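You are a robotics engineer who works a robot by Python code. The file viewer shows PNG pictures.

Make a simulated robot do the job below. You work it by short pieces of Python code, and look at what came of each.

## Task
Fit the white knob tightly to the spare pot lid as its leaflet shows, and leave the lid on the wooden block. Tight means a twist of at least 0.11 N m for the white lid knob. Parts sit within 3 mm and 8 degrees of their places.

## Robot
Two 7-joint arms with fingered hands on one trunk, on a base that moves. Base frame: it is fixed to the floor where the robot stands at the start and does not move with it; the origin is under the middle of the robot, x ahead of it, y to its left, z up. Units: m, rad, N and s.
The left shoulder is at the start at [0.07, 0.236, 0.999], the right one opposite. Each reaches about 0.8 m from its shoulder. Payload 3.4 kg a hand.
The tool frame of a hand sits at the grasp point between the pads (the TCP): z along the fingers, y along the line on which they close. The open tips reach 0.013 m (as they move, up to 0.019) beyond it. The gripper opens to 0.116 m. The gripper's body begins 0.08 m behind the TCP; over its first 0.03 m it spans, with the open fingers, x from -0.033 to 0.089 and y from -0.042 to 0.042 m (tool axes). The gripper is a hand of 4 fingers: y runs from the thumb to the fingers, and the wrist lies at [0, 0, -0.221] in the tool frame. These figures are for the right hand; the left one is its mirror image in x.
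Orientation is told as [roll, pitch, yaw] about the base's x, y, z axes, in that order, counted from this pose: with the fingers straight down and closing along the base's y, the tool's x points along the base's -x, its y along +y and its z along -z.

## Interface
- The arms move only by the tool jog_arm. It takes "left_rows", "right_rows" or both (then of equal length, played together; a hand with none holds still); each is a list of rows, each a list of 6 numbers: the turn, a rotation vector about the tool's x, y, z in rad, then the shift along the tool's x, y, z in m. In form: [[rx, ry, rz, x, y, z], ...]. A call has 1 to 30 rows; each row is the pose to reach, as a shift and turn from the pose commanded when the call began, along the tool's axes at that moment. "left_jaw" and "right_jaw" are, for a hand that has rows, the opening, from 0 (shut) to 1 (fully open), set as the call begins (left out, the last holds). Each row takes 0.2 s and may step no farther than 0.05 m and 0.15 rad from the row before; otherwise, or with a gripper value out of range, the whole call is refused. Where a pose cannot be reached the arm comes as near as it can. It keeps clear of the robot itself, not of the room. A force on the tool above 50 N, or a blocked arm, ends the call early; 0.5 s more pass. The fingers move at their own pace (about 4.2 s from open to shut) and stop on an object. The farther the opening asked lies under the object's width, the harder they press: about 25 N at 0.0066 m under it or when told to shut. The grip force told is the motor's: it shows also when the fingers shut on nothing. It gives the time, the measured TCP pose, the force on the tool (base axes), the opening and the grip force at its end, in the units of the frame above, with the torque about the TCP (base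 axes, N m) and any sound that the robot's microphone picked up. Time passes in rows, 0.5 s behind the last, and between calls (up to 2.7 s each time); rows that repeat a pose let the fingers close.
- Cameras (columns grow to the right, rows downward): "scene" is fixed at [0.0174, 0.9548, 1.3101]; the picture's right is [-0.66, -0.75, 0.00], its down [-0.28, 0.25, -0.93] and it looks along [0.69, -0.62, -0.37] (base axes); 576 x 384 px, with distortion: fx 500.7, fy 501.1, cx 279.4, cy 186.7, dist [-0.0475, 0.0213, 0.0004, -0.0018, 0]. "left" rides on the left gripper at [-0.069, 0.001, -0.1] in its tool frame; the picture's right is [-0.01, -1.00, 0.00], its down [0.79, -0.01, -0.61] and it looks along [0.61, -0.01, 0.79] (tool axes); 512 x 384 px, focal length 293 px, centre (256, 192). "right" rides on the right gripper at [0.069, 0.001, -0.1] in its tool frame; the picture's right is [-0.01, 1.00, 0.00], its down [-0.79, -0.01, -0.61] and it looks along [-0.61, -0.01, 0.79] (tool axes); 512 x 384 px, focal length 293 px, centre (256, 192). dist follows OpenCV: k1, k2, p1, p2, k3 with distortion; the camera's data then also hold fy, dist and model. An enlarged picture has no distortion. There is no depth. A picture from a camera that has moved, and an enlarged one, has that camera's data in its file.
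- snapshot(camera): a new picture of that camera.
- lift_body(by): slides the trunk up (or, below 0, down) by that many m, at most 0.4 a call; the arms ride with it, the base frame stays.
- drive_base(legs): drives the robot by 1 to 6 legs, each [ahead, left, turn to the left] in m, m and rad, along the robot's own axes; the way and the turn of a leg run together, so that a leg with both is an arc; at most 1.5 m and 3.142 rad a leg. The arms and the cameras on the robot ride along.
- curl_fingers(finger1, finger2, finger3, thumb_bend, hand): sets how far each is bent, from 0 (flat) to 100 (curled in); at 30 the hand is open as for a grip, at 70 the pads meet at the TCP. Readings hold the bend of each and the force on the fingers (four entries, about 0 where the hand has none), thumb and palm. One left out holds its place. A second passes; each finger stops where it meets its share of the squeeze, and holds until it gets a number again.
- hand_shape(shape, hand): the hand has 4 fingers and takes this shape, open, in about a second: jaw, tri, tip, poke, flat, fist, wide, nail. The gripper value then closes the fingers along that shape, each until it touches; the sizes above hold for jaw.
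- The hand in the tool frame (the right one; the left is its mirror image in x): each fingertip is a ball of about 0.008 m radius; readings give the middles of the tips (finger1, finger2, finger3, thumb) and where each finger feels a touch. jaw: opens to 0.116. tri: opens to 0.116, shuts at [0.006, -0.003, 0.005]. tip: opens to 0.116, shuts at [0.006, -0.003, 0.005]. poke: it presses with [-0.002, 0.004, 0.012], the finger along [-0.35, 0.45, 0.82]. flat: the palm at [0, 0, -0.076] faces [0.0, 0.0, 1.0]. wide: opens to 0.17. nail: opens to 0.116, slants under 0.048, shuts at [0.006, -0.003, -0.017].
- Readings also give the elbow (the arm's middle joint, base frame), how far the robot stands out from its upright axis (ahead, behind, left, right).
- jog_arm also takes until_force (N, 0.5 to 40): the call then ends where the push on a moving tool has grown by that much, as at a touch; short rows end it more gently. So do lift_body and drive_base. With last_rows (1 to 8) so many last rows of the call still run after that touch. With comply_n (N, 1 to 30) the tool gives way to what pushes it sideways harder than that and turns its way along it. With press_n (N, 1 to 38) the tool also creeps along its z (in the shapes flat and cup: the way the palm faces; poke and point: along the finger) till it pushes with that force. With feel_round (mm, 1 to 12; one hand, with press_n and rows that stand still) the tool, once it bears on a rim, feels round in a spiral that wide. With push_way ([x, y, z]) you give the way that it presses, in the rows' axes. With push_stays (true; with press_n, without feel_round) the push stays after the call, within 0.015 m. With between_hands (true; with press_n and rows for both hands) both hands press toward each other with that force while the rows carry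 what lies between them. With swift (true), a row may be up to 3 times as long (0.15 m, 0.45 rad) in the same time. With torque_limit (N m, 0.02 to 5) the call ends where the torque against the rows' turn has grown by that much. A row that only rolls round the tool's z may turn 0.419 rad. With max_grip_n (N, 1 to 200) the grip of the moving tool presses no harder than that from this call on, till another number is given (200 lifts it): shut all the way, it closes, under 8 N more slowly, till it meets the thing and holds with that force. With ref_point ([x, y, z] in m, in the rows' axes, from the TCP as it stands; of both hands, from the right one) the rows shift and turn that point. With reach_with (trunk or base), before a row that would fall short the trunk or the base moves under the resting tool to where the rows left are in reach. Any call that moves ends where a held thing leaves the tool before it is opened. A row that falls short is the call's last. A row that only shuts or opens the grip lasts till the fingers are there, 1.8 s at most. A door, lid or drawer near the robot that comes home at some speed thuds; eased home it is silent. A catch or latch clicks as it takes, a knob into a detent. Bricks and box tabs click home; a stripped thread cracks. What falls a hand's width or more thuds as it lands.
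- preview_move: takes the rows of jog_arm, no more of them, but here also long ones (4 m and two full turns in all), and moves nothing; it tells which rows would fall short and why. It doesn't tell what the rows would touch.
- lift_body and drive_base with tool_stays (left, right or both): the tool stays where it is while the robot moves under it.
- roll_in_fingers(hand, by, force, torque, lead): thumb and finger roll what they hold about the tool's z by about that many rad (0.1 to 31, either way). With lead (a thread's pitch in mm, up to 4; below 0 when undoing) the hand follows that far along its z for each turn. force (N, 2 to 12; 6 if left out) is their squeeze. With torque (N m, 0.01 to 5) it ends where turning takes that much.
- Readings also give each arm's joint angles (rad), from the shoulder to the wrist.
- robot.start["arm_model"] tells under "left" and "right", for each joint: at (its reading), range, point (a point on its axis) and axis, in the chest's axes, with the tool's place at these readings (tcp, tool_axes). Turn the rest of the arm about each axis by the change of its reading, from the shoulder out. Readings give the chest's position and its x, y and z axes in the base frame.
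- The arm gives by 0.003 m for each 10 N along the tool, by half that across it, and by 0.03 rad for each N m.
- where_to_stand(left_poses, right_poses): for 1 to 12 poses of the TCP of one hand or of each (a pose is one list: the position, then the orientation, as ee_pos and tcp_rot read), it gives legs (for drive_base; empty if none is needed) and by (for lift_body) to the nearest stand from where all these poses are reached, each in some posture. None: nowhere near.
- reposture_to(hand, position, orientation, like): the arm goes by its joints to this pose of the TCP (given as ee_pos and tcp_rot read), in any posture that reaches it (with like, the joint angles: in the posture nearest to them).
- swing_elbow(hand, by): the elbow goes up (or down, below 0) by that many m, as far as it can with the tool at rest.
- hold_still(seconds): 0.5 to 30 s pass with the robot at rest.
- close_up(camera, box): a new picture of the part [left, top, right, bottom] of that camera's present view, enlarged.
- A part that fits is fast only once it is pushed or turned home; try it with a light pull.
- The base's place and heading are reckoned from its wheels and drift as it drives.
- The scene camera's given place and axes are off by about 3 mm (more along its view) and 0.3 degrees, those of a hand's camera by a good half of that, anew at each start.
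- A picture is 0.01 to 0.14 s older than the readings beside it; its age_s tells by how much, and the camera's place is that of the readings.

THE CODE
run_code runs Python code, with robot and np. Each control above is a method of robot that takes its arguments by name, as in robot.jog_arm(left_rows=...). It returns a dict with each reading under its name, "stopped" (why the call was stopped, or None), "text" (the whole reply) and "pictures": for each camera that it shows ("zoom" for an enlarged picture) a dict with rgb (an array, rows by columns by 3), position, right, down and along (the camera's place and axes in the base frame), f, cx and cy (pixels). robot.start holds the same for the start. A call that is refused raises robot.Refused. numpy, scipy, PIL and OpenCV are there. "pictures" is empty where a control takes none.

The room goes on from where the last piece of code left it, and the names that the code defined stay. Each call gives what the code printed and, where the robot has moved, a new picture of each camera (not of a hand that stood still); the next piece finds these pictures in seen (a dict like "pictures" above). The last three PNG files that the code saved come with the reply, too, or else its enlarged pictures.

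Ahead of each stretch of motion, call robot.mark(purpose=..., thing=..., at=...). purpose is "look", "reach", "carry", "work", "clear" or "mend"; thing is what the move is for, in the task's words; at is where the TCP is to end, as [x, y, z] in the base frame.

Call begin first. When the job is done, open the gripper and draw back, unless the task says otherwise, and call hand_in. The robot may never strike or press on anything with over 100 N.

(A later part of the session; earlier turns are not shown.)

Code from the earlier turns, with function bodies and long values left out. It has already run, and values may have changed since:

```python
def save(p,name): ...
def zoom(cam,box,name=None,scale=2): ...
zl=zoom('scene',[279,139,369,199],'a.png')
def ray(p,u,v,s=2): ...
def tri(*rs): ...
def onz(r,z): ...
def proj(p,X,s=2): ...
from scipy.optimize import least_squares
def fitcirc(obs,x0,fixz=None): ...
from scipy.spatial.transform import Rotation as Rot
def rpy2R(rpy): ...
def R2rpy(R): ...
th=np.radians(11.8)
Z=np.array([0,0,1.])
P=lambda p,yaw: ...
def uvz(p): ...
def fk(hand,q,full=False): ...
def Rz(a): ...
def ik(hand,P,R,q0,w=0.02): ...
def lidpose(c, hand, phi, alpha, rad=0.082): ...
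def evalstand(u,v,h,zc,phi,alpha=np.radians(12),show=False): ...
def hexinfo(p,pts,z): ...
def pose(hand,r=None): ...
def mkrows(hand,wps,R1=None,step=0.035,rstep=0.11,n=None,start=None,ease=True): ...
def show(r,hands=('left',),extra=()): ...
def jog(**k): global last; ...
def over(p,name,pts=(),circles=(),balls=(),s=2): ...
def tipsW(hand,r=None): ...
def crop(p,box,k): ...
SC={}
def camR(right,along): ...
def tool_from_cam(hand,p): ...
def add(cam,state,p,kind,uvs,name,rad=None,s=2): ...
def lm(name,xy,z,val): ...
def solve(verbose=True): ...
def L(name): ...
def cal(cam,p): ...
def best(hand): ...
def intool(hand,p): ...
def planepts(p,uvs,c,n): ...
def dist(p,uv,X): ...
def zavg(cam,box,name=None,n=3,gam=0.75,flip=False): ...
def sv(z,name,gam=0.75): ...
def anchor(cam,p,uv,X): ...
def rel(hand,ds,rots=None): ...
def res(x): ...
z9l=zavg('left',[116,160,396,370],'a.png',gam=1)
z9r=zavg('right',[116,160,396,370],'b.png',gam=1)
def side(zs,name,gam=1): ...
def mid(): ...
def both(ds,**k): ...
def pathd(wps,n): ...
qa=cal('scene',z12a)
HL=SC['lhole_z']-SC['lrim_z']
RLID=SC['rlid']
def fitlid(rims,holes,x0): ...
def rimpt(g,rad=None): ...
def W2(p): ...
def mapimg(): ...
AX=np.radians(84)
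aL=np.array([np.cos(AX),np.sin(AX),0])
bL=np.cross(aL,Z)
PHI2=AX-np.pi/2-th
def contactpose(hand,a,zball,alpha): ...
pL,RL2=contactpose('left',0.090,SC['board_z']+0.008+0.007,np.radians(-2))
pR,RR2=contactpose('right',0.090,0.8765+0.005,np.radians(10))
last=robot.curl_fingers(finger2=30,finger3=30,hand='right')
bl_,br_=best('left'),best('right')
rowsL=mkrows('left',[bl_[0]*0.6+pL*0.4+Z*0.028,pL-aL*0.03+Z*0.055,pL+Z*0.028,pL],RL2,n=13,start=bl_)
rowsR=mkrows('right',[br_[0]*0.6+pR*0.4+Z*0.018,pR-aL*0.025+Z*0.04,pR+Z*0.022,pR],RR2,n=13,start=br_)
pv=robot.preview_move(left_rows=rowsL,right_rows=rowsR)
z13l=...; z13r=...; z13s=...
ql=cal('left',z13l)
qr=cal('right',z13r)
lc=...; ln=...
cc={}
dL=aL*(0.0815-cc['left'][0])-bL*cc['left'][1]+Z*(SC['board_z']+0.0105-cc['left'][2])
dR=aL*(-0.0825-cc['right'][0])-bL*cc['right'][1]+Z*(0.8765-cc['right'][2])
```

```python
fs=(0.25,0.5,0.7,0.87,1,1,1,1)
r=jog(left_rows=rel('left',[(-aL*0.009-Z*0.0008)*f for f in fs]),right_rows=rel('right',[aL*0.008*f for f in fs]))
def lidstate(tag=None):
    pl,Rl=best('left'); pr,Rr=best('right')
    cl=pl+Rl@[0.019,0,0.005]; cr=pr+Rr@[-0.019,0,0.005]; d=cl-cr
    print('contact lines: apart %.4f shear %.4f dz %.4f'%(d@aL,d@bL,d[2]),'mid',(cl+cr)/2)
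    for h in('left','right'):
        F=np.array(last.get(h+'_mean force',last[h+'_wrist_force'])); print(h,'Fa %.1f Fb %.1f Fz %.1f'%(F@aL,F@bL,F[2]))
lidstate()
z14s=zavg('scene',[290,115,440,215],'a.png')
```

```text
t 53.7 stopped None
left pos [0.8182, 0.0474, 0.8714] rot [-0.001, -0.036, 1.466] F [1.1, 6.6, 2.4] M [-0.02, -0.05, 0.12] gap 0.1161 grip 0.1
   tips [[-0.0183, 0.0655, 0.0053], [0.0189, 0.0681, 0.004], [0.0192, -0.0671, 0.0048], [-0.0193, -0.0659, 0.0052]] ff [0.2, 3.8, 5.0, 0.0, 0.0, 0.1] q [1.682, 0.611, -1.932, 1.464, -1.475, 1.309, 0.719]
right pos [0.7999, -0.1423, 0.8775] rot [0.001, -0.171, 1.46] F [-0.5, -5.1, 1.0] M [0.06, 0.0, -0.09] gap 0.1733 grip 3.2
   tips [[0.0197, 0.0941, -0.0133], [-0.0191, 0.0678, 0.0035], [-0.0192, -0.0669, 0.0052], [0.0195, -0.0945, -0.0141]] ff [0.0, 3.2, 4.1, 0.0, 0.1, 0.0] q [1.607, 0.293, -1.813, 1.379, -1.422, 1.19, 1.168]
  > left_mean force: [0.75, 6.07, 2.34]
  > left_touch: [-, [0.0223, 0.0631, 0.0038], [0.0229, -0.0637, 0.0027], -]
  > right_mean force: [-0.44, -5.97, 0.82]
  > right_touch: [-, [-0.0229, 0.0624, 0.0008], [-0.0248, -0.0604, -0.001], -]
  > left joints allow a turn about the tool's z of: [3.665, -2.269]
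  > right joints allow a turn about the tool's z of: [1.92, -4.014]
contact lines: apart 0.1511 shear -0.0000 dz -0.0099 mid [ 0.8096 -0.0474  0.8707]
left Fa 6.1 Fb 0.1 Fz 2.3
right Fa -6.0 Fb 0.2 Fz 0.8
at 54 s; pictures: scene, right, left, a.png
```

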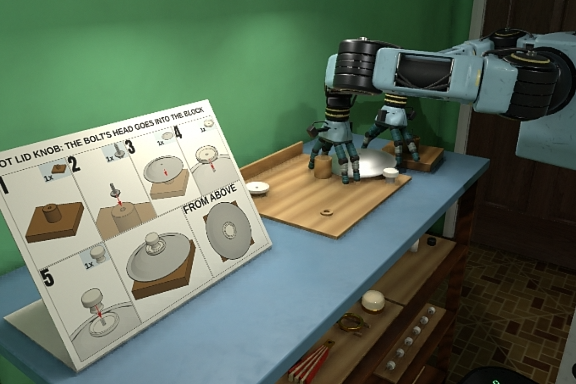

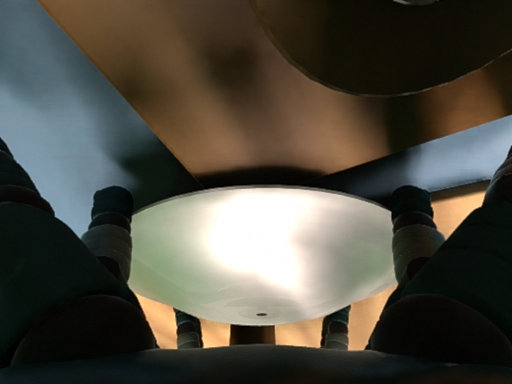

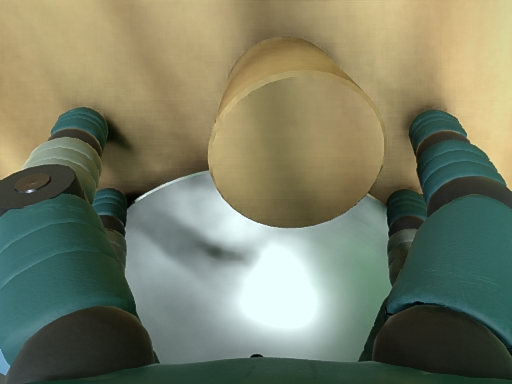

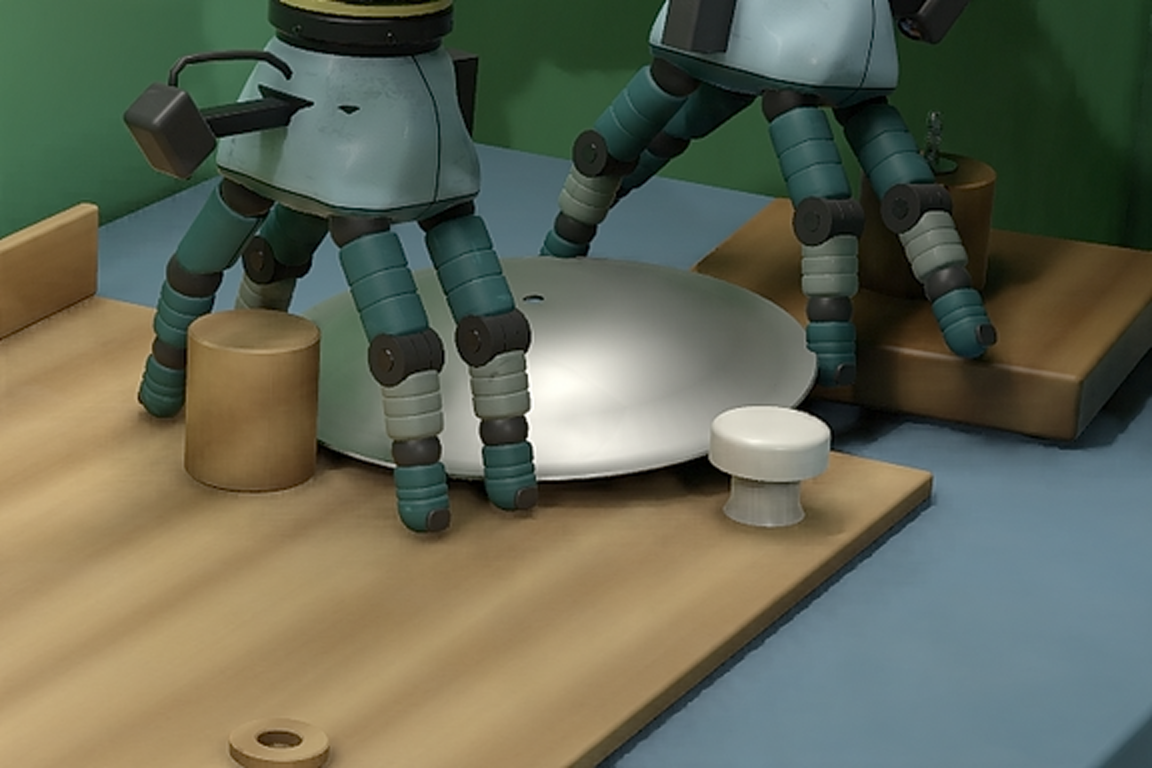

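```python
goal=pose('right')[0]+L('fl2')+Z*0.002-(lc+Z*HL)
robot.mark(purpose='carry',thing='spare pot lid',at=[float(x) for x in goal])
sq=[0.5,1,1,1,1,1,1,1,1,1,1]; up=[0,0.04,0.14,0.3,0.5,0.7,0.87,1,1,1,1]
r=jog(left_rows=rel('left',[-aL*0.002*s_+Z*0.026*u_ for s_,u_ in zip(sq,up)]),right_rows=rel('right',[aL*0.0008*s_+Z*0.009*u_ for s_,u_ in zip(sq,up)]))
lidstate()
z15s=zavg('scene',[290,115,440,215],'a.png')
```

```text
t 55.7 stopped stopped in row 9 (right hand): the held thing left the tool; the commanded pose is now the measured one
left pos [0.8187, 0.0426, 0.8953] rot [0.0, -0.035, 1.464] F [-0.8, -1.1, 0.3] M [-0.05, -0.01, -0.01] gap 0.1161 grip 0.0
   tips [[-0.0183, 0.0655, 0.0053], [0.0184, 0.0656, 0.0045], [0.0192, -0.065, 0.0053], [-0.0193, -0.0659, 0.0052]] ff [0.0, 0.1, 0.0, 0.1, 0.0, 0.0] q [1.721, 0.616, -1.909, 1.484, -1.452, 1.356, 0.726]
right pos [0.8001, -0.1389, 0.8857] rot [0.003, -0.171, 1.461] F [-0.4, -0.6, -0.6] M [-0.01, -0.03, 0.02] gap 0.1733 grip 0.0
   tips [[0.0197, 0.0941, -0.0133], [-0.0183, 0.0676, 0.0027], [-0.0195, -0.0666, 0.0041], [0.0195, -0.0945, -0.0141]] ff [0.0, 0.0, 0.0, 0.1, 0.1, 0.0] q [1.62, 0.29, -1.805, 1.379, -1.414, 1.206, 1.168]
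  > left joints allow a turn about the tool's z of: [3.665, -2.269]
  > right joints allow a turn about the tool's z of: [1.92, -4.014]
  > stopped in row 9 (right hand): the held thing left the tool; the commanded pose is now the measured one
contact lines: apart 0.1453 shear -0.0003 dz 0.0056 mid [ 0.8091 -0.0476  0.8877]
left Fa -1.2 Fb -0.7 Fz 0.3
right Fa -0.6 Fb -0.3 Fz -0.6
at 56 s; pictures: scene, right, left, a.png
```

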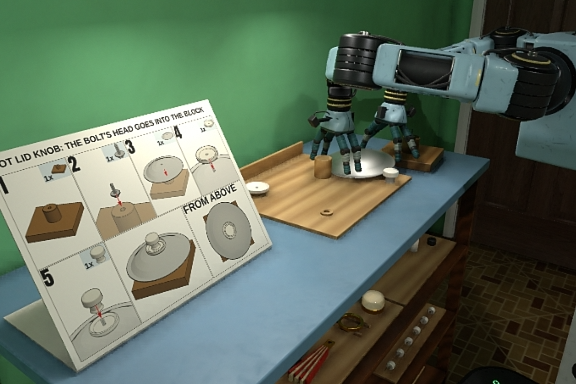

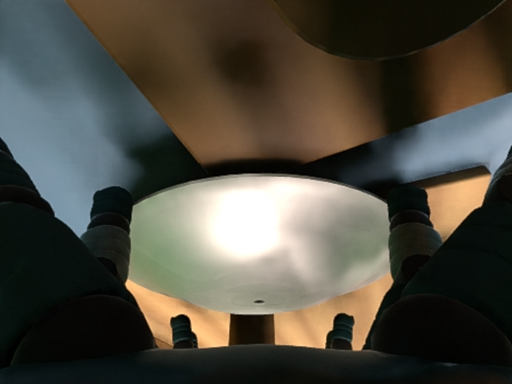

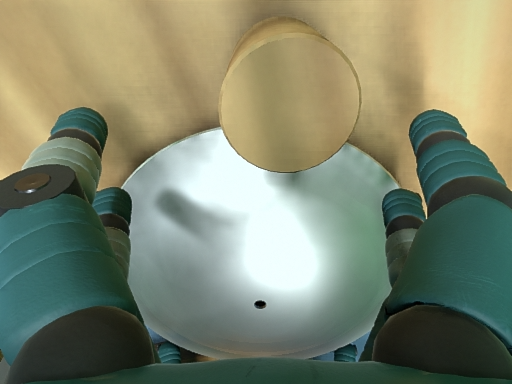

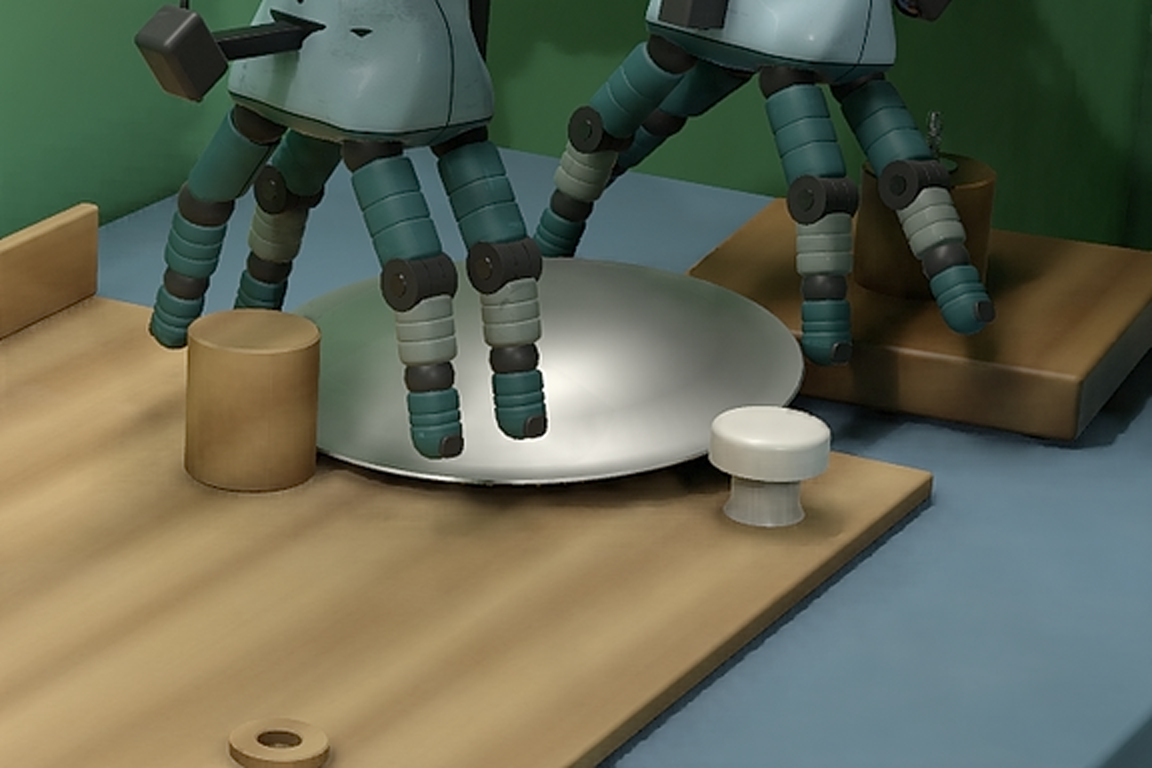

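```python
st15=last
z15l=zavg('left',[96,120,416,360],'b.png',gam=0.8)
z15r=zavg('right',[96,120,416,360],'c.png',gam=0.8)
z15a=zavg('scene',[312,135,414,203],'a.png')
q=cal('scene',z15s)
def intoolplane(hand,x,uv):
    p,R=best(hand); o,d=ray(q,*uv); o=R.T@(o-p); d=R.T@d; return o+d*(x-o[0])/d[0]
for uv in[(380,148),(417,283),(428,378),(436,433)]: print('L f1',intoolplane('left',-0.019,uv))
for uv in[(250,118),(196,210),(178,293),(172,325)]: print('L th',intoolplane('left',-0.019,uv))
for uv in[(865,88),(914,182),(948,268),(965,310)]: print('R f1 wide',intoolplane('right',0.019,uv))
```

```text
L f1 [-0.019   0.0301 -0.0811]
L f1 [-0.019   0.0516 -0.0419]
L f1 [-0.019   0.0599 -0.0125]
L f1 [-0.019   0.0654  0.0044]
L th [-0.019  -0.0332 -0.0768]
L th [-0.019  -0.0581 -0.0392]
L th [-0.019  -0.0652 -0.008 ]
L th [-0.019  -0.0675  0.0042]
R f1 wide [ 0.019   0.029  -0.0783]
R f1 wide [ 0.019   0.0583 -0.0512]
R f1 wide [ 0.019   0.0802 -0.0258]
R f1 wide [ 0.019   0.0909 -0.0136]
at 56 s; pictures: b.png, c.png, a.png
```

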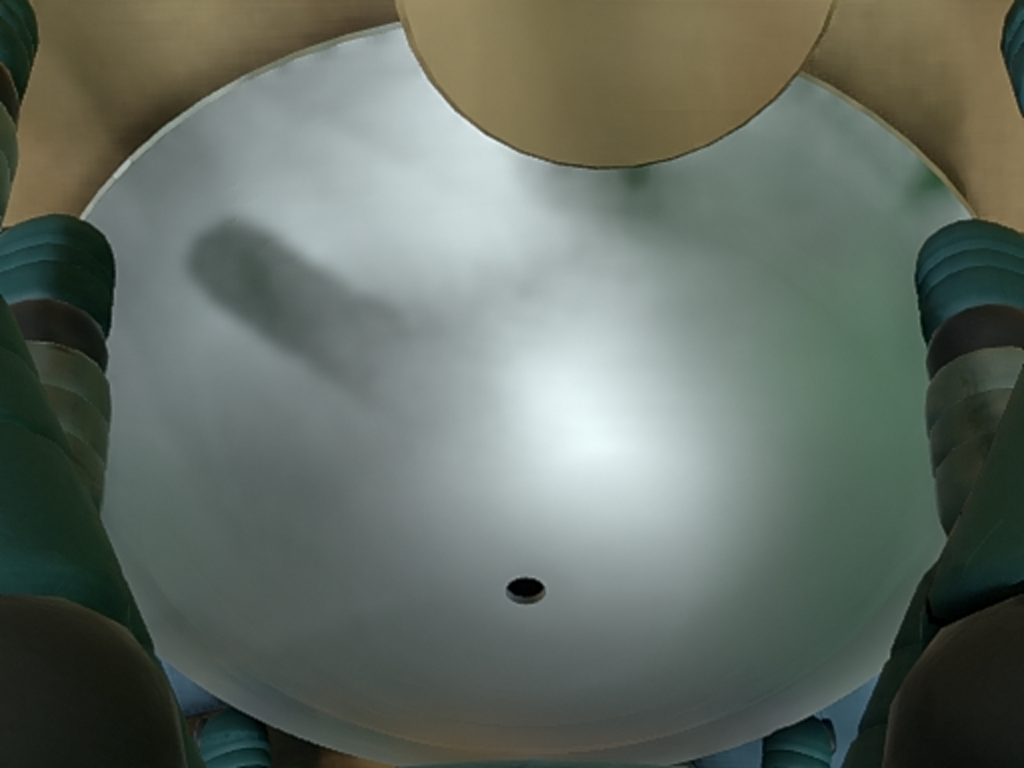

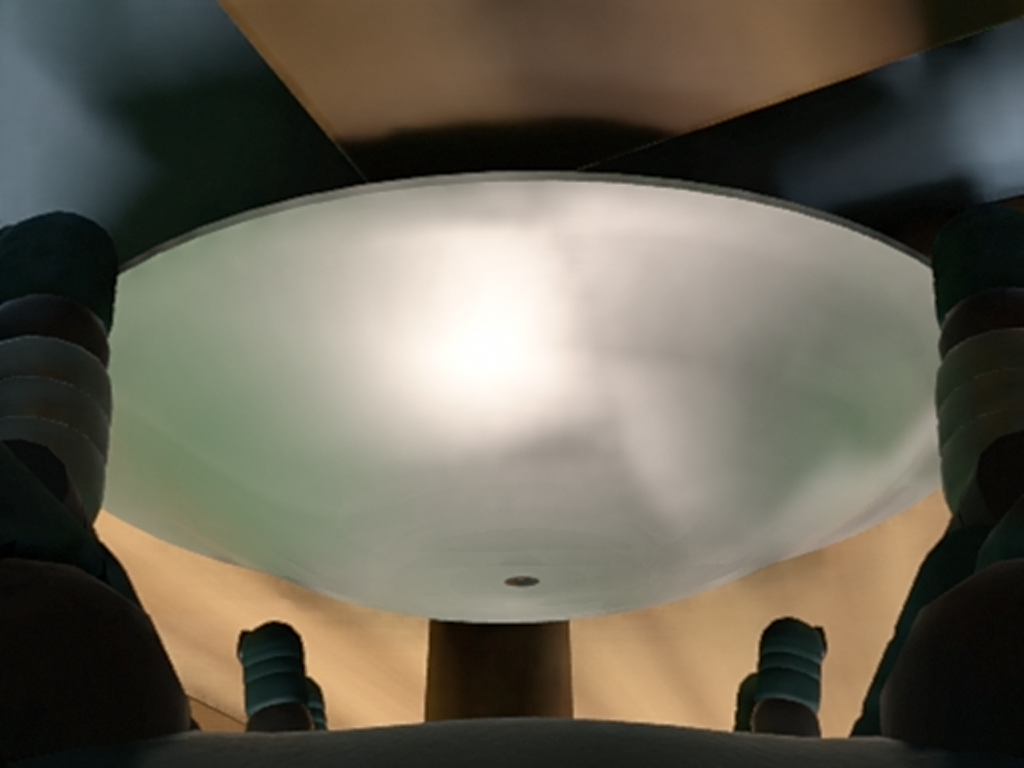

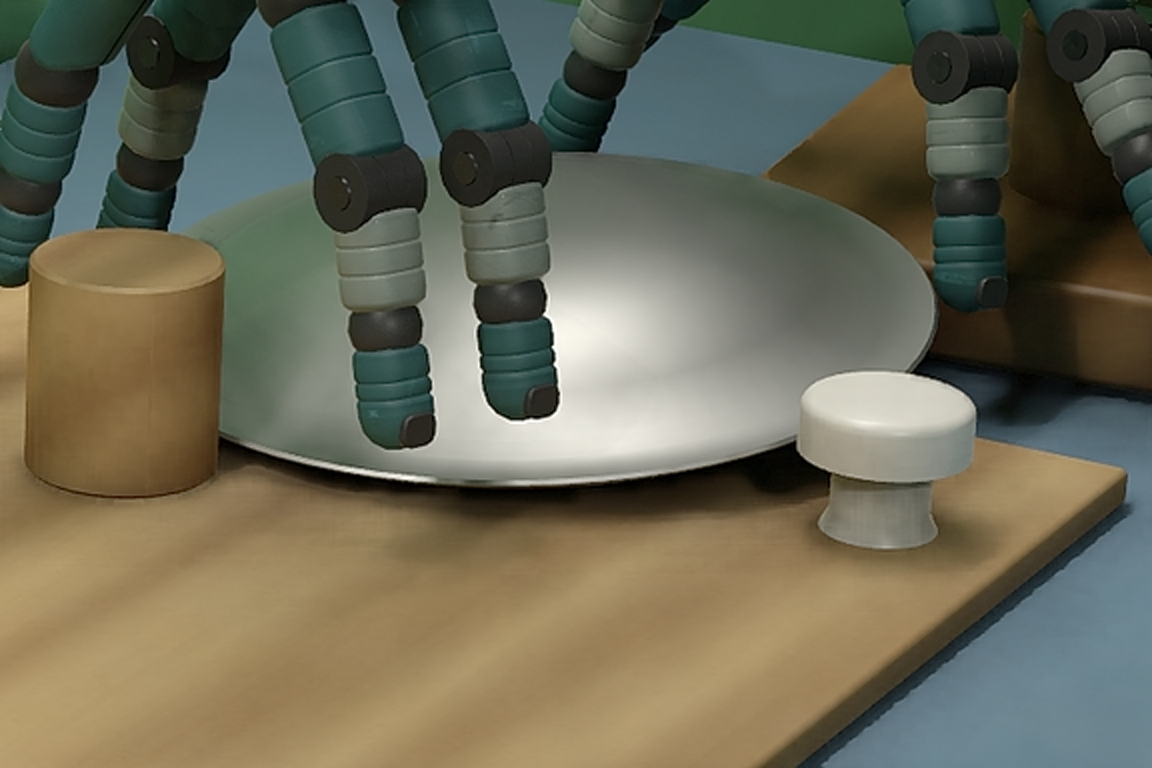

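```python
ql=cal('left',z15l); qr=cal('right',z15r); qs=cal('scene',z15a)
lc,ln=fitlid([(qs,[(225,438),(330,469),(450,482),(560,484),(680,470),(790,441),(912,368),(937,315),(905,253),(840,207),(190,231),(260,196)]),
 (ql,[(85,215),(150,145),(250,77),(340,39),(398,25),(805,75),(880,118),(940,176),(974,215),(200,686),(300,738),(860,689)]),
 (qr,[(120,270),(200,228),(330,189),(450,177),(560,174),(700,188),(830,221),(928,264)])],[(ql,(525.5,590)),(qr,(521.5,581))],[0.81,-0.046,0.875,0,0.1])
st_,e=fitcirc([(ql,[(402,20),(440,95),(520,150),(600,167),(700,150),(780,98),(828,20)]),(qs,[(32,262),(70,282),(130,289),(190,281),(222,262),(130,230)])],[0.833,0.072,0.909,0.02]); print('stand top',st_,e)
stand=st_[:3]; print('gap stand',np.linalg.norm((stand-lc)[:2])-RLID-0.022,'gap knob',np.linalg.norm((L('kbase')-lc)[:2])-RLID-0.0188,'corner',np.linalg.norm((L('c3')-lc)[:2]))
# dome radius from silhouettes (lid on its stand)
for q_,uv in[(cal('scene',zl),(560,177)),(cal('left',z9l),(508,664)),(cal('right',z9r),(536,649)),(cal('left',z9l),(265,620)),(cal('left',z9l),(760,616)),(cal('right',z9r),(290,602)),(cal('right',z9r),(780,606)),(cal('scene',zl),(420,189)),(cal('scene',zl),(720,197))]:
    o,d=ray(q_,*uv); hc=L('lhole')
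    s=least_squares(lambda x:[np.linalg.norm(np.cross(d,hc-Z*x[0]-o))-x[0]],[0.15]); c_=hc-Z*s.x[0]; T=o+d*((c_-o)@d); print('Rdome',s.x,'tangent r',np.linalg.norm((T-hc)[:2]),'h',T[2]-SC['lrim_z'])
```

```text
lid [ 0.8116 -0.0422  0.8755 -0.0022  0.1056] tilt 6.027580465487006 maxres 1.5586724687595928
stand top [0.8312 0.0742 0.9096 0.0214] [ 0.67  0.72  0.16  0.03  0.26  0.49  0.09  0.27  0.13 -0.22 -1.19 -0.2
 -1.21]
gap stand -0.0004303884703761515 gap knob 0.0047014094460111865 corner 0.07797861979388224
Rdome [0.2167] tangent r 0.06722068679824256 h 0.012889155677733521
Rdome [0.2658] tangent r 0.06366969371534303 h 0.015840624802080594
Rdome [0.2481] tangent r 0.060510418205254324 h 0.016087202013388757
Rdome [0.2099] tangent r 0.06898014918870787 h 0.011922536875989098
Rdome [0.2044] tangent r 0.07008374552605452 h 0.011187113029172191
Rdome [0.1917] tangent r 0.06661426943090563 h 0.011629869668255743
Rdome [0.2077] tangent r 0.06982744863400218 h 0.01148681976325494
Rdome [0.1989] tangent r 0.06808942044400614 h 0.011557818313573831
Rdome [0.2003] tangent r 0.06853561529246256 h 0.011490999128447754
at 56 s; pictures: none, as the robot has not moved
```

```python
BZ=SC['board_z']
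PROF=np.array([(0,23.5),(30,22.5),(45,20.3),(60,16),(68,11.7),(76,6.5),(83,1),(96.5,0.6)])/1000
rr_=np.linspace(0,0.0965,400); hh_=np.interp(rr_,*PROF.T)
def fang(y,z):
    d=np.hypot(y-0.031,z+0.078); hb=np.arccos(min(1,d/0.092)); di=np.arctan2(y-0.031,z+0.078); return np.array([di+hb*1.02,di-hb*0.98])
def finger(bend):
    a=fang(0.066-(bend-30)*0.00145,0.005) if bend>=30 else fang(0.066,0.005)*bend/30+fang(0.094,-0.013)*(1-bend/30)
    b=np.array([0.031,-0.078]); k=b+0.045*np.array([np.sin(a[0]),np.cos(a[0])]); t=k+0.047*np.array([np.sin(a[1]),np.cos(a[1])]); return t,k,b
def fpts(hand,p,R,bends):
    sx=1 if hand=='right' else -1; out=[]
    for (x,sy),bd in zip([(0.019,1),(-0.019,1),(-0.019,-1),(0.019,-1)],bends):
        t,k,b=finger(bd); Q=np.vstack([np.linspace(t,k,48),np.linspace(k,b,20)])
        out.append(p+np.c_[np.full(len(Q),x*sx),Q[:,0]*sy,Q[:,1]]@R.T)
    return out
FR=np.r_[np.full(18,0.008),np.full(30,0.009),np.full(20,0.0115)]
def lidframe(n): 
    ax=np.cross(Z,n); return Rot.from_rotvec(ax/max(1e-9,np.linalg.norm(ax))*np.arccos(n[2])).as_matrix()
def dcyl(P,c,r,top): 
    dr=np.linalg.norm(P[:,:2]-c[:2],axis=1)-r; dz=P[:,2]-top; return np.hypot(np.maximum(dr,0),np.maximum(dz,0))
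Rblk=Rz(np.radians(18.6))
def dblk(P):
    Q=np.abs((P-L('sock'))@Rblk)[:,:2]-0.08; return np.linalg.norm(np.maximum(np.c_[Q,P[:,2]-SC['blk_z']],0),axis=1)
def handbody(hand,p,R):
    sx=1 if hand=='right' else -1
    g=np.array([(x,y,z) for x in np.linspace(-0.033,0.033,12) for y in np.linspace(-0.042,0.042,15) for z in(-0.076,-0.09,-0.105,-0.12)])
    c=np.array([(0.069+0.79*s_+0.61*t_,y,-0.1+0.61*s_-0.79*t_) for s_ in np.linspace(-0.014,0.014,7) for t_ in np.linspace(0,0.024,6) for y in np.linspace(-0.015,0.015,7)])
    return p+(np.vstack([g,c])*[sx,1,1])@R.T
def check(hand,p,R,bends,c,n):
    Fl=lidframe(n); print(hand,np.round(p,4),np.round(R2rpy(R),3))
    for nm,P_ in zip(('f1 out','f2 in ','f3 in ','th out'),fpts(hand,p,R,bends)):
        Q=(P_-c)@Fl; rad=np.hypot(Q[:,0],Q[:,1]); D_=np.hypot(rad[:,None]-rr_,Q[:,2][:,None]-hh_+0.0004)-FR[:,None]
        i,j=np.unravel_index(D_.argmin(),D_.shape)
        print('  ',nm,'lid gap %.1f s %d ang %.0f normal up %.0f ball h %.1f | over board %.1f block %.1f stand %.1f knob %.1f post %.1f'%(D_[i,j]*1000,i,np.degrees(np.arctan2(Q[i,1],Q[i,0]))%360,np.degrees(np.arctan2(hh_[j]-Q[i,2],rad[i]-rr_[j])),Q[0,2]*1000,
          (P_[0,2]-0.008-BZ)*1000,(dblk(P_)-FR).min()*1000,(dcyl(P_,stand,0.022,stand[2])-FR).min()*1000,(dcyl(P_,L('kbase'),0.019,0.892)-FR).min()*1000,(dcyl(P_,L('sock'),0.024,0.9204)-FR).min()*1000))
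    B=handbody(hand,p,R); print('   body: stand %.1f post %.1f bolt %.1f low z %.3f'%(dcyl(B,stand,0.022,stand[2]).min()*1000,dcyl(B,L('sock'),0.024,0.9204).min()*1000,dcyl(B,L('tip2'),0.003,0.9422).min()*1000,B[:,2].min()))
def cradle(hand,c,n,axdeg,alpha,a,h):
    # axdeg: outward direction; outer ball line at distance a, height h over the rim's plane
    o=np.array([np.cos(np.radians(axdeg)),np.sin(np.radians(axdeg)),0])
    R=rpy2R([0,0,np.radians(axdeg if hand=='left' else axdeg-180)]); R=Rot.from_rotvec(np.cross(Z,o)*np.radians(alpha)).as_matrix()@R
    Fl=lidframe(n); R=Fl@R
    return c+Fl@(o*a+Z*h)-R@np.array([0.019 if hand=='right' else -0.019,0,0.005]),R
def nrm(gx,gy): v=np.array([-gx,-gy,1.]); return v/np.linalg.norm(v)
for b in (0,15,20,26,30,36): print(b,finger(b)[0])
n1=nrm(-0.10,-0.078); c1=np.array([lc[0]+0.0007,lc[1],BZ+0.0179])
BR=[36,26,26,36]; BL=[36,26,26,22]
for a in (0.092,0.082):
    check('right',*cradle('right',c1,n1,268,30,a,-0.011),BR,c1,n1)
n2=nrm(0,-0.072); c2=np.array([lc[0],lc[1],BZ+0.0245])
for a in (0.092,0.082):
    pl_,Rl_=cradle('left',c2,n2,82,30,a,-0.0105)
    check('left',pl_,Rl_,BL,c1,n1)
check('left',pl_,Rl_,[36,26,26,36],c2,n2)
check('right',*cradle('right',c2,n2,268,30,0.082,-0.011),BR,c2,n2)
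```

```text
0 [ 0.094 -0.013]
15 [ 0.0808 -0.0027]
20 [0.076  0.0002]
26 [0.0701 0.0032]
30 [0.066 0.005]
36 [0.0572 0.005 ]
right [ 0.8102 -0.1198  0.8866] [ 0.107 -0.44   1.486]
   f1 out lid gap 7.6 s 5 ang 237 normal up 27 ball h -11.0 | over board 11.9 block 1.4 stand 191.6 knob 96.9 post 26.6
   f2 in  lid gap 1.2 s 0 ang 219 normal up -88 ball h 9.5 | over board 30.9 block 41.4 stand 164.6 knob 62.9 post 64.5
   f3 in  lid gap 1.2 s 0 ang 317 normal up -88 ball h 9.5 | over board 17.4 block 51.3 stand 155.0 knob 175.2 post 85.7
   th out lid gap 7.6 s 5 ang 299 normal up 27 ball h -11.0 | over board 0.9 block 25.9 stand 183.9 knob 179.4 post 56.8
   body: stand 184.9 post 16.0 bolt 22.7 low z 0.933
right [ 0.8105 -0.1098  0.8858] [ 0.107 -0.44   1.486]
   f1 out lid gap 0.1 s 9 ang 234 normal up 28 ball h -11.0 | over board 11.1 block 9.5 stand 182.2 knob 88.3 post 35.0
   f2 in  lid gap 0.9 s 0 ang 214 normal up -50 ball h 9.5 | over board 30.1 block 48.6 stand 155.6 knob 54.9 post 72.9
   f3 in  lid gap 0.9 s 0 ang 322 normal up -50 ball h 9.5 | over board 16.6 block 54.2 stand 145.5 knob 170.0 post 92.4
   th out lid gap 0.1 s 9 ang 302 normal up 28 ball h -11.0 | over board 0.1 block 29.1 stand 174.1 knob 174.3 post 62.2
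   body: stand 175.2 post 15.0 bolt 21.1 low z 0.932
left [0.8225 0.0351 0.8818] [-0.012  0.595  1.425]
   f1 out lid gap 5.9 s 2 ang 114 normal up 28 ball h -7.8 | over board -1.1 block 174.3 stand 16.9 knob 81.7 post 243.4
   f2 in  lid gap 2.5 s 0 ang 132 normal up -88 ball h 10.8 | over board 21.5 block 153.3 stand 33.4 knob 49.7 post 215.9
   f3 in  lid gap 14.8 s 0 ang 33 normal up -53 ball h 24.5 | over board 22.9 block 135.6 stand 29.6 knob 164.7 post 224.1
   th out lid gap 15.4 s 0 ang 44 normal up -19 ball h 8.3 | over board 3.3 block 167.1 stand 12.6 knob 177.0 post 256.3
   body: stand 18.6 post 254.1 bolt 272.8 low z 0.913
left [0.8211 0.0252 0.8826] [-0.012  0.595  1.425]
   f1 out lid gap -1.4 s 6 ang 116 normal up 30 ball h -8.0 | over board -0.4 block 165.3 stand 15.8 knob 73.8 post 233.5
   f2 in  lid gap 2.1 s 0 ang 137 normal up -88 ball h 10.6 | over board 22.2 block 144.5 stand 37.2 knob 42.4 post 206.2
   f3 in  lid gap 11.2 s 0 ang 28 normal up -56 ball h 24.3 | over board 23.6 block 126.4 stand 33.7 knob 159.9 post 214.7
   th out lid gap 8.3 s 0 ang 41 normal up -28 ball h 8.1 | over board 4.0 block 157.7 stand 11.8 knob 170.9 post 246.8
   body: stand 17.4 post 244.4 bolt 262.9 low z 0.913
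left [0.8211 0.0252 0.8826] [-0.012  0.595  1.425]
   f1 out lid gap -0.2 s 8 ang 116 normal up 31 ball h -10.5 | over board -0.4 block 165.3 stand 15.8 knob 73.8 post 233.5
   f2 in  lid gap 1.3 s 0 ang 136 normal up -50 ball h 10.0 | over board 22.2 block 144.5 stand 37.2 knob 42.4 post 206.2
   f3 in  lid gap 1.3 s 0 ang 28 normal up -50 ball h 10.0 | over board 23.6 block 126.4 stand 33.7 knob 159.9 post 214.7
   th out lid gap -0.2 s 8 ang 48 normal up 31 ball h -10.5 | over board 0.7 block 151.0 stand 10.8 knob 167.1 post 239.9
   body: stand 17.4 post 244.4 bolt 262.9 low z 0.913
right [ 0.8093 -0.1098  0.8918] [-0.003 -0.452  1.537]
   f1 out lid gap 0.1 s 9 ang 234 normal up 28 ball h -11.0 | over board 11.2 block 9.6 stand 182.5 knob 88.4 post 35.5
   f2 in  lid gap 0.9 s 0 ang 214 normal up -50 ball h 9.5 | over board 29.4 block 49.0 stand 157.0 knob 53.8 post 73.4
   f3 in  lid gap 0.9 s 0 ang 322 normal up -50 ball h 9.5 | over board 29.8 block 57.6 stand 144.9 knob 167.4 post 91.3
   th out lid gap 0.1 s 9 ang 302 normal up 28 ball h -11.0 | over board 11.5 block 30.7 stand 174.0 knob 174.5 post 60.5
   body: stand 178.5 post 18.7 bolt 15.5 low z 0.939
at 56 s; pictures: none, as the robot has not moved
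```

```python
AXR,AXL=267,82
pR1,RR1=cradle('right',c1,n1,AXR,30,0.089,-0.011)
pL1,RL1=cradle('left',c2,n2,AXL,30,0.091,-0.009)
bl_,br_=best('left'),best('right')
rowsL=mkrows('left',[pL1+Z*0.018],RL1,n=8,start=bl_)
rowsR=mkrows('right',[br_[0]+[0.002,0.003,0.016],pR1+Z*0.022],RR1,n=8,start=br_)
def rowpose(b,row): return b[0]+b[1]@np.array(row[3:]),b[1]@Rot.from_rotvec(row[:3]).as_matrix()
for i in (1,4): check('right',*rowpose(br_,rowsR[i]),[0,29,29,0],lc,ln)
check('right',*rowpose(br_,rowsR[-1]),BR,lc,ln)
check('left',*rowpose(bl_,rowsL[4]),[30]*4,lc,ln)
pv=robot.preview_move(left_rows=rowsL,right_rows=rowsR); print(pv['text'])
if 'every row is in reach' in pv['text']:
    robot.mark(purpose='mend',thing='spare pot lid',at=[float(x) for x in pR1])
    r=jog(left_rows=rowsL,right_rows=rowsR)
    last=robot.curl_fingers(finger1=36,finger2=26,finger3=26,thumb_bend=36,hand='right'); show(last,['right'])
    last=robot.curl_fingers(finger1=36,finger2=26,finger3=26,thumb_bend=20,hand='left'); show(last,['left'])
    z16s=zavg('scene',[290,105,440,205],'a.png')
    z16l=zavg('left',[96,60,416,300],'b.png',gam=0.8)
    z16r=zavg('right',[96,60,416,300],'c.png',gam=0.8)
```

```text
right [ 0.8    -0.1388  0.8945] [ 0.024 -0.225  1.467]
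   f1 out lid gap 52.6 s 0 ang 226 normal up -17 ball h 18.2 | over board 37.5 block 21.4 stand 225.4 knob 102.0 post 36.3
   f2 in  lid gap 7.4 s 0 ang 223 normal up -55 ball h 13.0 | over board 28.3 block 30.2 stand 180.2 knob 72.0 post 65.0
   f3 in  lid gap 1.8 s 0 ang 304 normal up -52 ball h 8.1 | over board 25.1 block 36.6 stand 173.6 knob 171.4 post 80.6
   th out lid gap 48.5 s 0 ang 302 normal up -11 ball h 11.5 | over board 33.1 block 46.4 stand 220.1 knob 189.2 post 53.5
   body: stand 189.8 post 42.4 bolt 27.3 low z 0.960
right [ 0.8045 -0.1292  0.9067] [ 0.069 -0.346  1.471]
   f1 out lid gap 51.9 s 0 ang 226 normal up -32 ball h 32.4 | over board 51.0 block 35.7 stand 220.3 knob 98.6 post 42.7
   f2 in  lid gap 22.9 s 0 ang 223 normal up -87 ball h 31.1 | over board 45.7 block 45.7 stand 171.2 knob 69.7 post 72.3
   f3 in  lid gap 12.9 s 0 ang 309 normal up -88 ball h 21.0 | over board 36.9 block 48.5 stand 163.7 knob 175.2 post 90.7
   th out lid gap 45.0 s 0 ang 306 normal up -20 ball h 18.2 | over board 38.8 block 56.0 stand 211.9 knob 194.9 post 62.6
   body: stand 194.5 post 45.5 bolt 29.4 low z 0.964
right [ 0.809  -0.1167  0.9085] [ 0.105 -0.439  1.47 ]
   f1 out lid gap 12.0 s 0 ang 235 normal up -55 ball h 16.7 | over board 33.7 block 20.2 stand 188.3 knob 93.1 post 42.0
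   f2 in  lid gap 27.6 s 0 ang 219 normal up -57 ball h 39.2 | over board 52.7 block 57.5 stand 161.5 knob 64.4 post 78.9
   f3 in  lid gap 16.5 s 0 ang 317 normal up -88 ball h 24.8 | over board 39.4 block 59.4 stand 153.0 knob 176.6 post 97.5
   th out lid gap 3.8 s 0 ang 299 normal up -22 ball h 5.0 | over board 22.9 block 28.9 stand 181.6 knob 177.0 post 67.3
   body: stand 190.4 post 37.5 bolt 24.8 low z 0.955
left [0.821  0.0374 0.8996] [-0.004  0.377  1.441]
   f1 out lid gap 21.6 s 0 ang 118 normal up -50 ball h 23.2 | over board 20.2 block 183.2 stand 33.4 knob 79.5 post 249.4
   f2 in  lid gap 21.3 s 0 ang 132 normal up -57 ball h 33.4 | over board 34.2 block 153.1 stand 51.1 knob 51.7 post 214.7
   f3 in  lid gap 19.7 s 0 ang 34 normal up -56 ball h 31.8 | over board 34.6 block 136.2 stand 44.4 knob 165.4 post 223.0
   th out lid gap 20.0 s 0 ang 48 normal up -49 ball h 21.6 | over board 20.6 block 168.2 stand 24.9 knob 177.7 post 256.7
   body: stand 48.6 post 242.4 bolt 259.1 low z 0.955
every row is in reach
left fingertips at the last pose, as now bent (base frame): [[0.758, 0.057, 0.885], [0.754, 0.026, 0.906], [0.884, 0.007, 0.907], [0.889, 0.038, 0.886]]
right fingertips at the last pose, as now bent (base frame): [[0.715, -0.134, 0.921], [0.744, -0.094, 0.918], [0.877, -0.102, 0.907], [0.902, -0.145, 0.904]]
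t 58.1 stopped None
left pos [0.8217, 0.0352, 0.9007] rot [-0.021, 0.598, 1.422] F [-0.9, -0.1, 0.5] M [-0.01, -0.01, 0.01] gap 0.116 grip 0.1
   tips [[-0.0183, 0.0655, 0.0053], [0.0184, 0.0656, 0.0045], [0.0184, -0.0659, 0.005], [-0.0193, -0.0659, 0.0052]] ff [0.0, 0.1, 0.0, 0.1, 0.0, 0.0] q [1.47, 0.831, -1.651, 1.344, -1.016, 1.21, 0.211]
right pos [0.8107, -0.1152, 0.9076] rot [0.102, -0.438, 1.473] F [0.0, -0.1, 0.1] M [-0.03, 0.01, 0.0] gap 0.1733 grip 0.1
   tips [[0.0197, 0.0941, -0.0133], [-0.0186, 0.0659, 0.0055], [-0.0191, -0.0658, 0.0042], [0.0195, -0.0945, -0.0141]] ff [0.0, 0.0, 0.1, 0.1, 0.1, 0.1] q [1.524, 0.353, -1.662, 1.307, -1.258, 1.136, 0.946]
  > left joints allow a turn about the tool's z of: [3.316, -3.142]
  > right joints allow a turn about the tool's z of: [2.094, -3.84]
t 59.5 stopped None
right pos [0.8107, -0.1148, 0.9077] rot [0.1, -0.438, 1.473] F [-0.2, -1.0, 1.6] M [0.02, -0.04, -0.02] gap 0.1092 grip 0.1
   tips [[0.019, 0.0669, 0.0024], [-0.0181, 0.069, 0.0032], [-0.0196, -0.0707, 0.0033], [0.0193, -0.0567, 0.0034]] ff [0.1, 0.0, 0.0, 0.0, 0.0, 0.1] q [1.524, 0.351, -1.662, 1.307, -1.26, 1.136, 0.948]
  > left_mean force: [-0.03, 0.15, -0.12]
  > right_mean force: [0.11, -0.09, 0.12]
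t 60.5 stopped None
left pos [0.8219, 0.0353, 0.9008] rot [-0.021, 0.598, 1.424] F [-0.1, 0.4, -0.1] M [-0.02, 0.02, -0.01] gap 0.1201 grip 0.0
   tips [[-0.0187, 0.0588, 0.0054], [0.0188, 0.0707, 0.0033], [0.0192, -0.0703, 0.0025], [-0.0186, -0.0751, 0.0]] ff [0.1, 0.1, 0.0, 0.0, 0.0, 0.0] q [1.47, 0.831, -1.653, 1.344, -1.018, 1.208, 0.211]
  > left_mean force: [-0.15, -0.17, -0.18]
  > right_mean force: [-0.24, 0.08, 0.06]
at 61 s; pictures: scene, right, left, a.png, b.png, c.png
```

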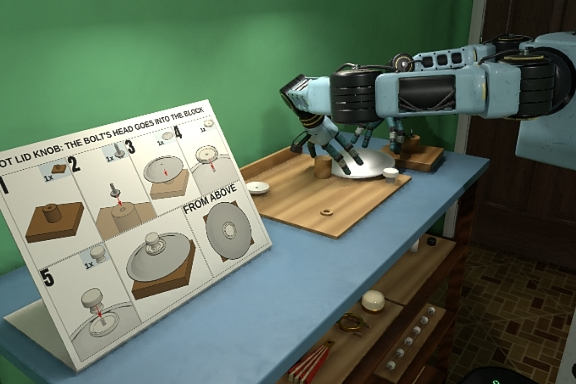

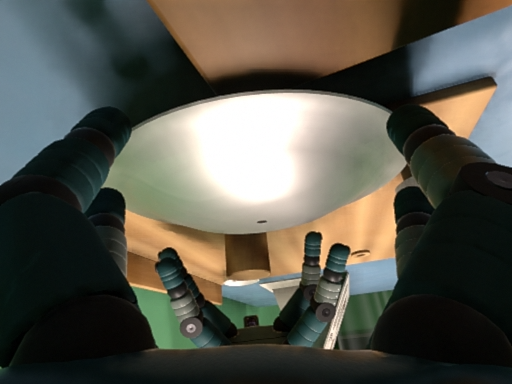

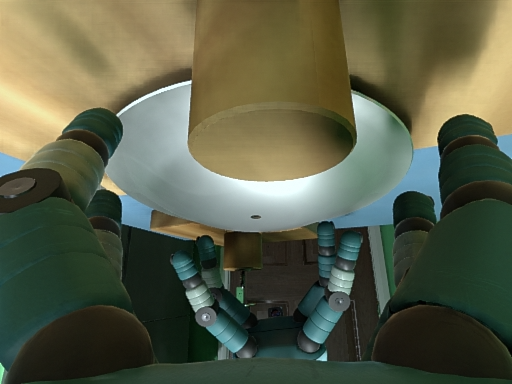

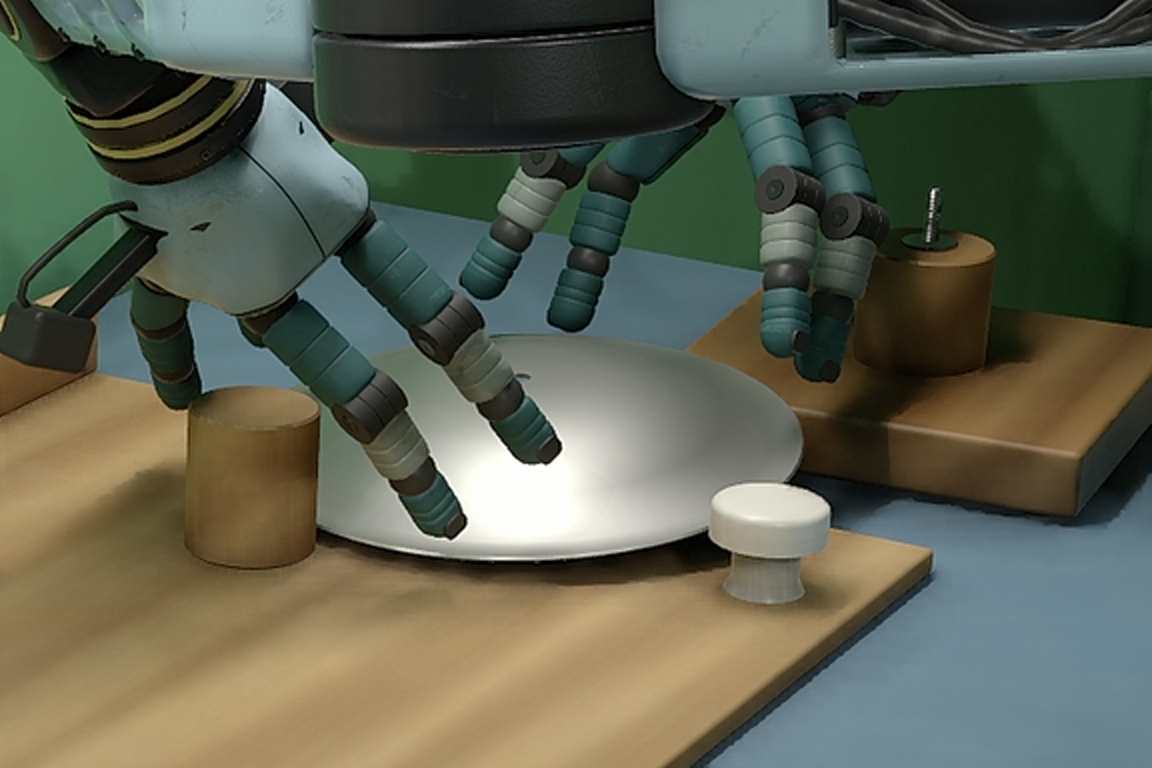

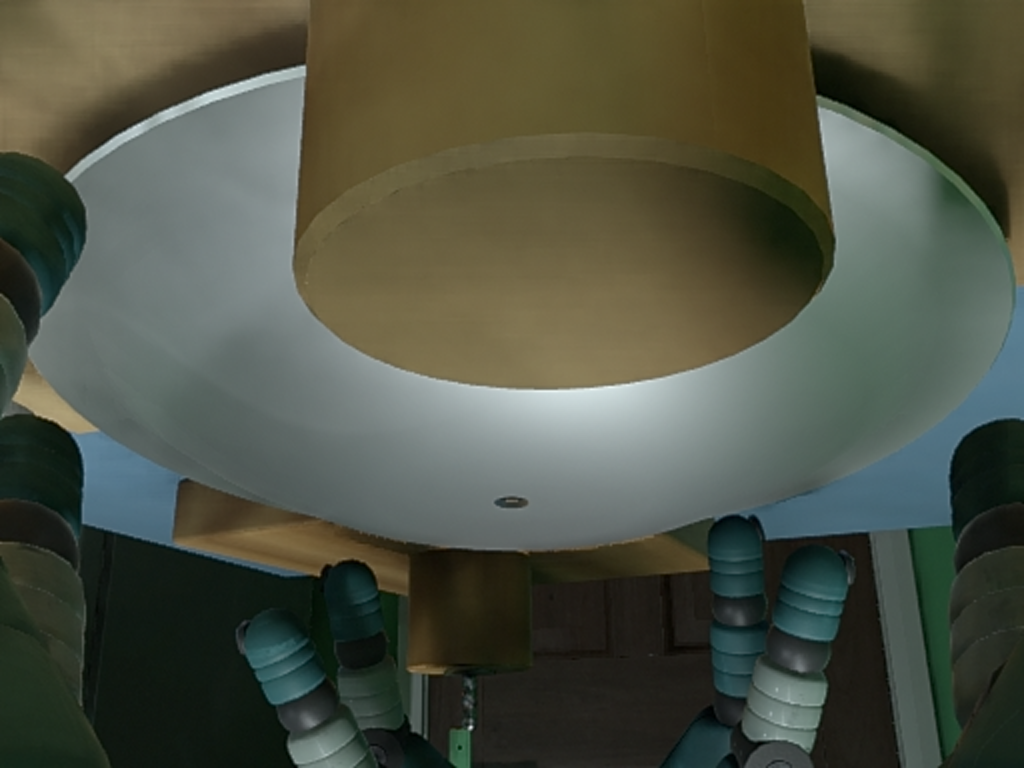

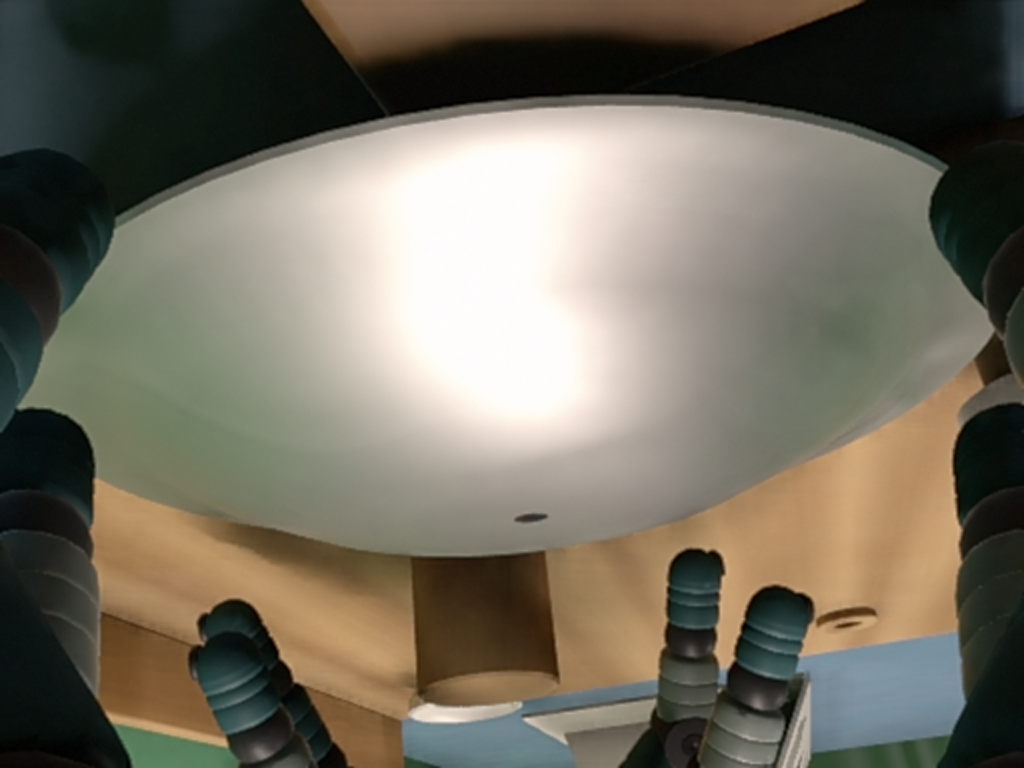

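```python
print(last['right_fingertips'],last['right_bend'],last['left_bend'])
bl_,br_=best('left'),best('right')
for hd,z,uv in(('left',z16l,(511,502)),('right',z16r,(531,517.5))):
    o,d=ray(cal(hd,z),*uv); print(hd,(np.eye(3)-np.outer(d,d))@(lc+ln*HL-o),tool_from_cam(hd,z)[0])
print(bl_[0],br_[0])
if abs(last['right_fingertips'][0][1]-0.057)<0.003:
    r=jog(left_rows=mkrows('left',[pL1+Z*0.001],RL1,n=8,start=bl_),right_rows=mkrows('right',[pR1+Z*0.012,pR1],RR1,n=8,start=br_),until_force=7)
    z17s=zavg('scene',[290,115,440,215],'a.png')
    z17l=zavg('left',[96,80,416,320],'b.png',gam=0.7)
    z17r=zavg('right',[96,80,416,320],'c.png',gam=0.7)
```

```text
[[0.0191, 0.057, 0.0054], [-0.0181, 0.069, 0.0032], [-0.0196, -0.0707, 0.0033], [0.0193, -0.0567, 0.0034]] [36.0, 26.0, 26.0, 37.0] [35.0, 26.0, 26.0, 19.0]
left [-0.0008  0.0002 -0.0005] [0.8233 0.0344 0.9009]
right [ 0.0004 -0.     -0.0001] [ 0.8095 -0.1156  0.9082]
[0.8229 0.0347 0.9009] [ 0.8099 -0.1154  0.9081]
t 62.8 stopped None
left pos [0.8208, 0.0353, 0.8848] rot [-0.007, 0.593, 1.428] F [-0.1, -0.3, 0.1] M [0.02, -0.02, 0.0] gap 0.1185 grip 0.1
   tips [[-0.0189, 0.0578, 0.0046], [0.0188, 0.0707, 0.0033], [0.0192, -0.0703, 0.0025], [-0.0186, -0.0751, 0.0]] ff [0.1, 0.0, 0.0, 0.0, 0.0, 0.0] q [1.443, 0.815, -1.658, 1.323, -1.023, 1.194, 0.195]
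right pos [0.8087, -0.1174, 0.8875] rot [0.107, -0.442, 1.463] F [0.4, 0.6, 0.7] M [0.01, -0.07, 0.02] gap 0.0993 grip 0.4
   tips [[0.0191, 0.057, 0.0054], [-0.0181, 0.069, 0.0032], [-0.0196, -0.0707, 0.0033], [0.0193, -0.0567, 0.0034]] ff [0.1, 0.1, 0.7, 0.0, 0.0, 0.0] q [1.487, 0.354, -1.674, 1.3, -1.272, 1.103, 0.935]
  > right_touch: [-, -, [-0.0151, -0.0701, 0.0091], -]
  > left joints allow a turn about the tool's z of: [3.142, -3.142]
  > right joints allow a turn about the tool's z of: [2.094, -3.84]
at 63 s; pictures: scene, right, left, a.png, b.png, c.png
```

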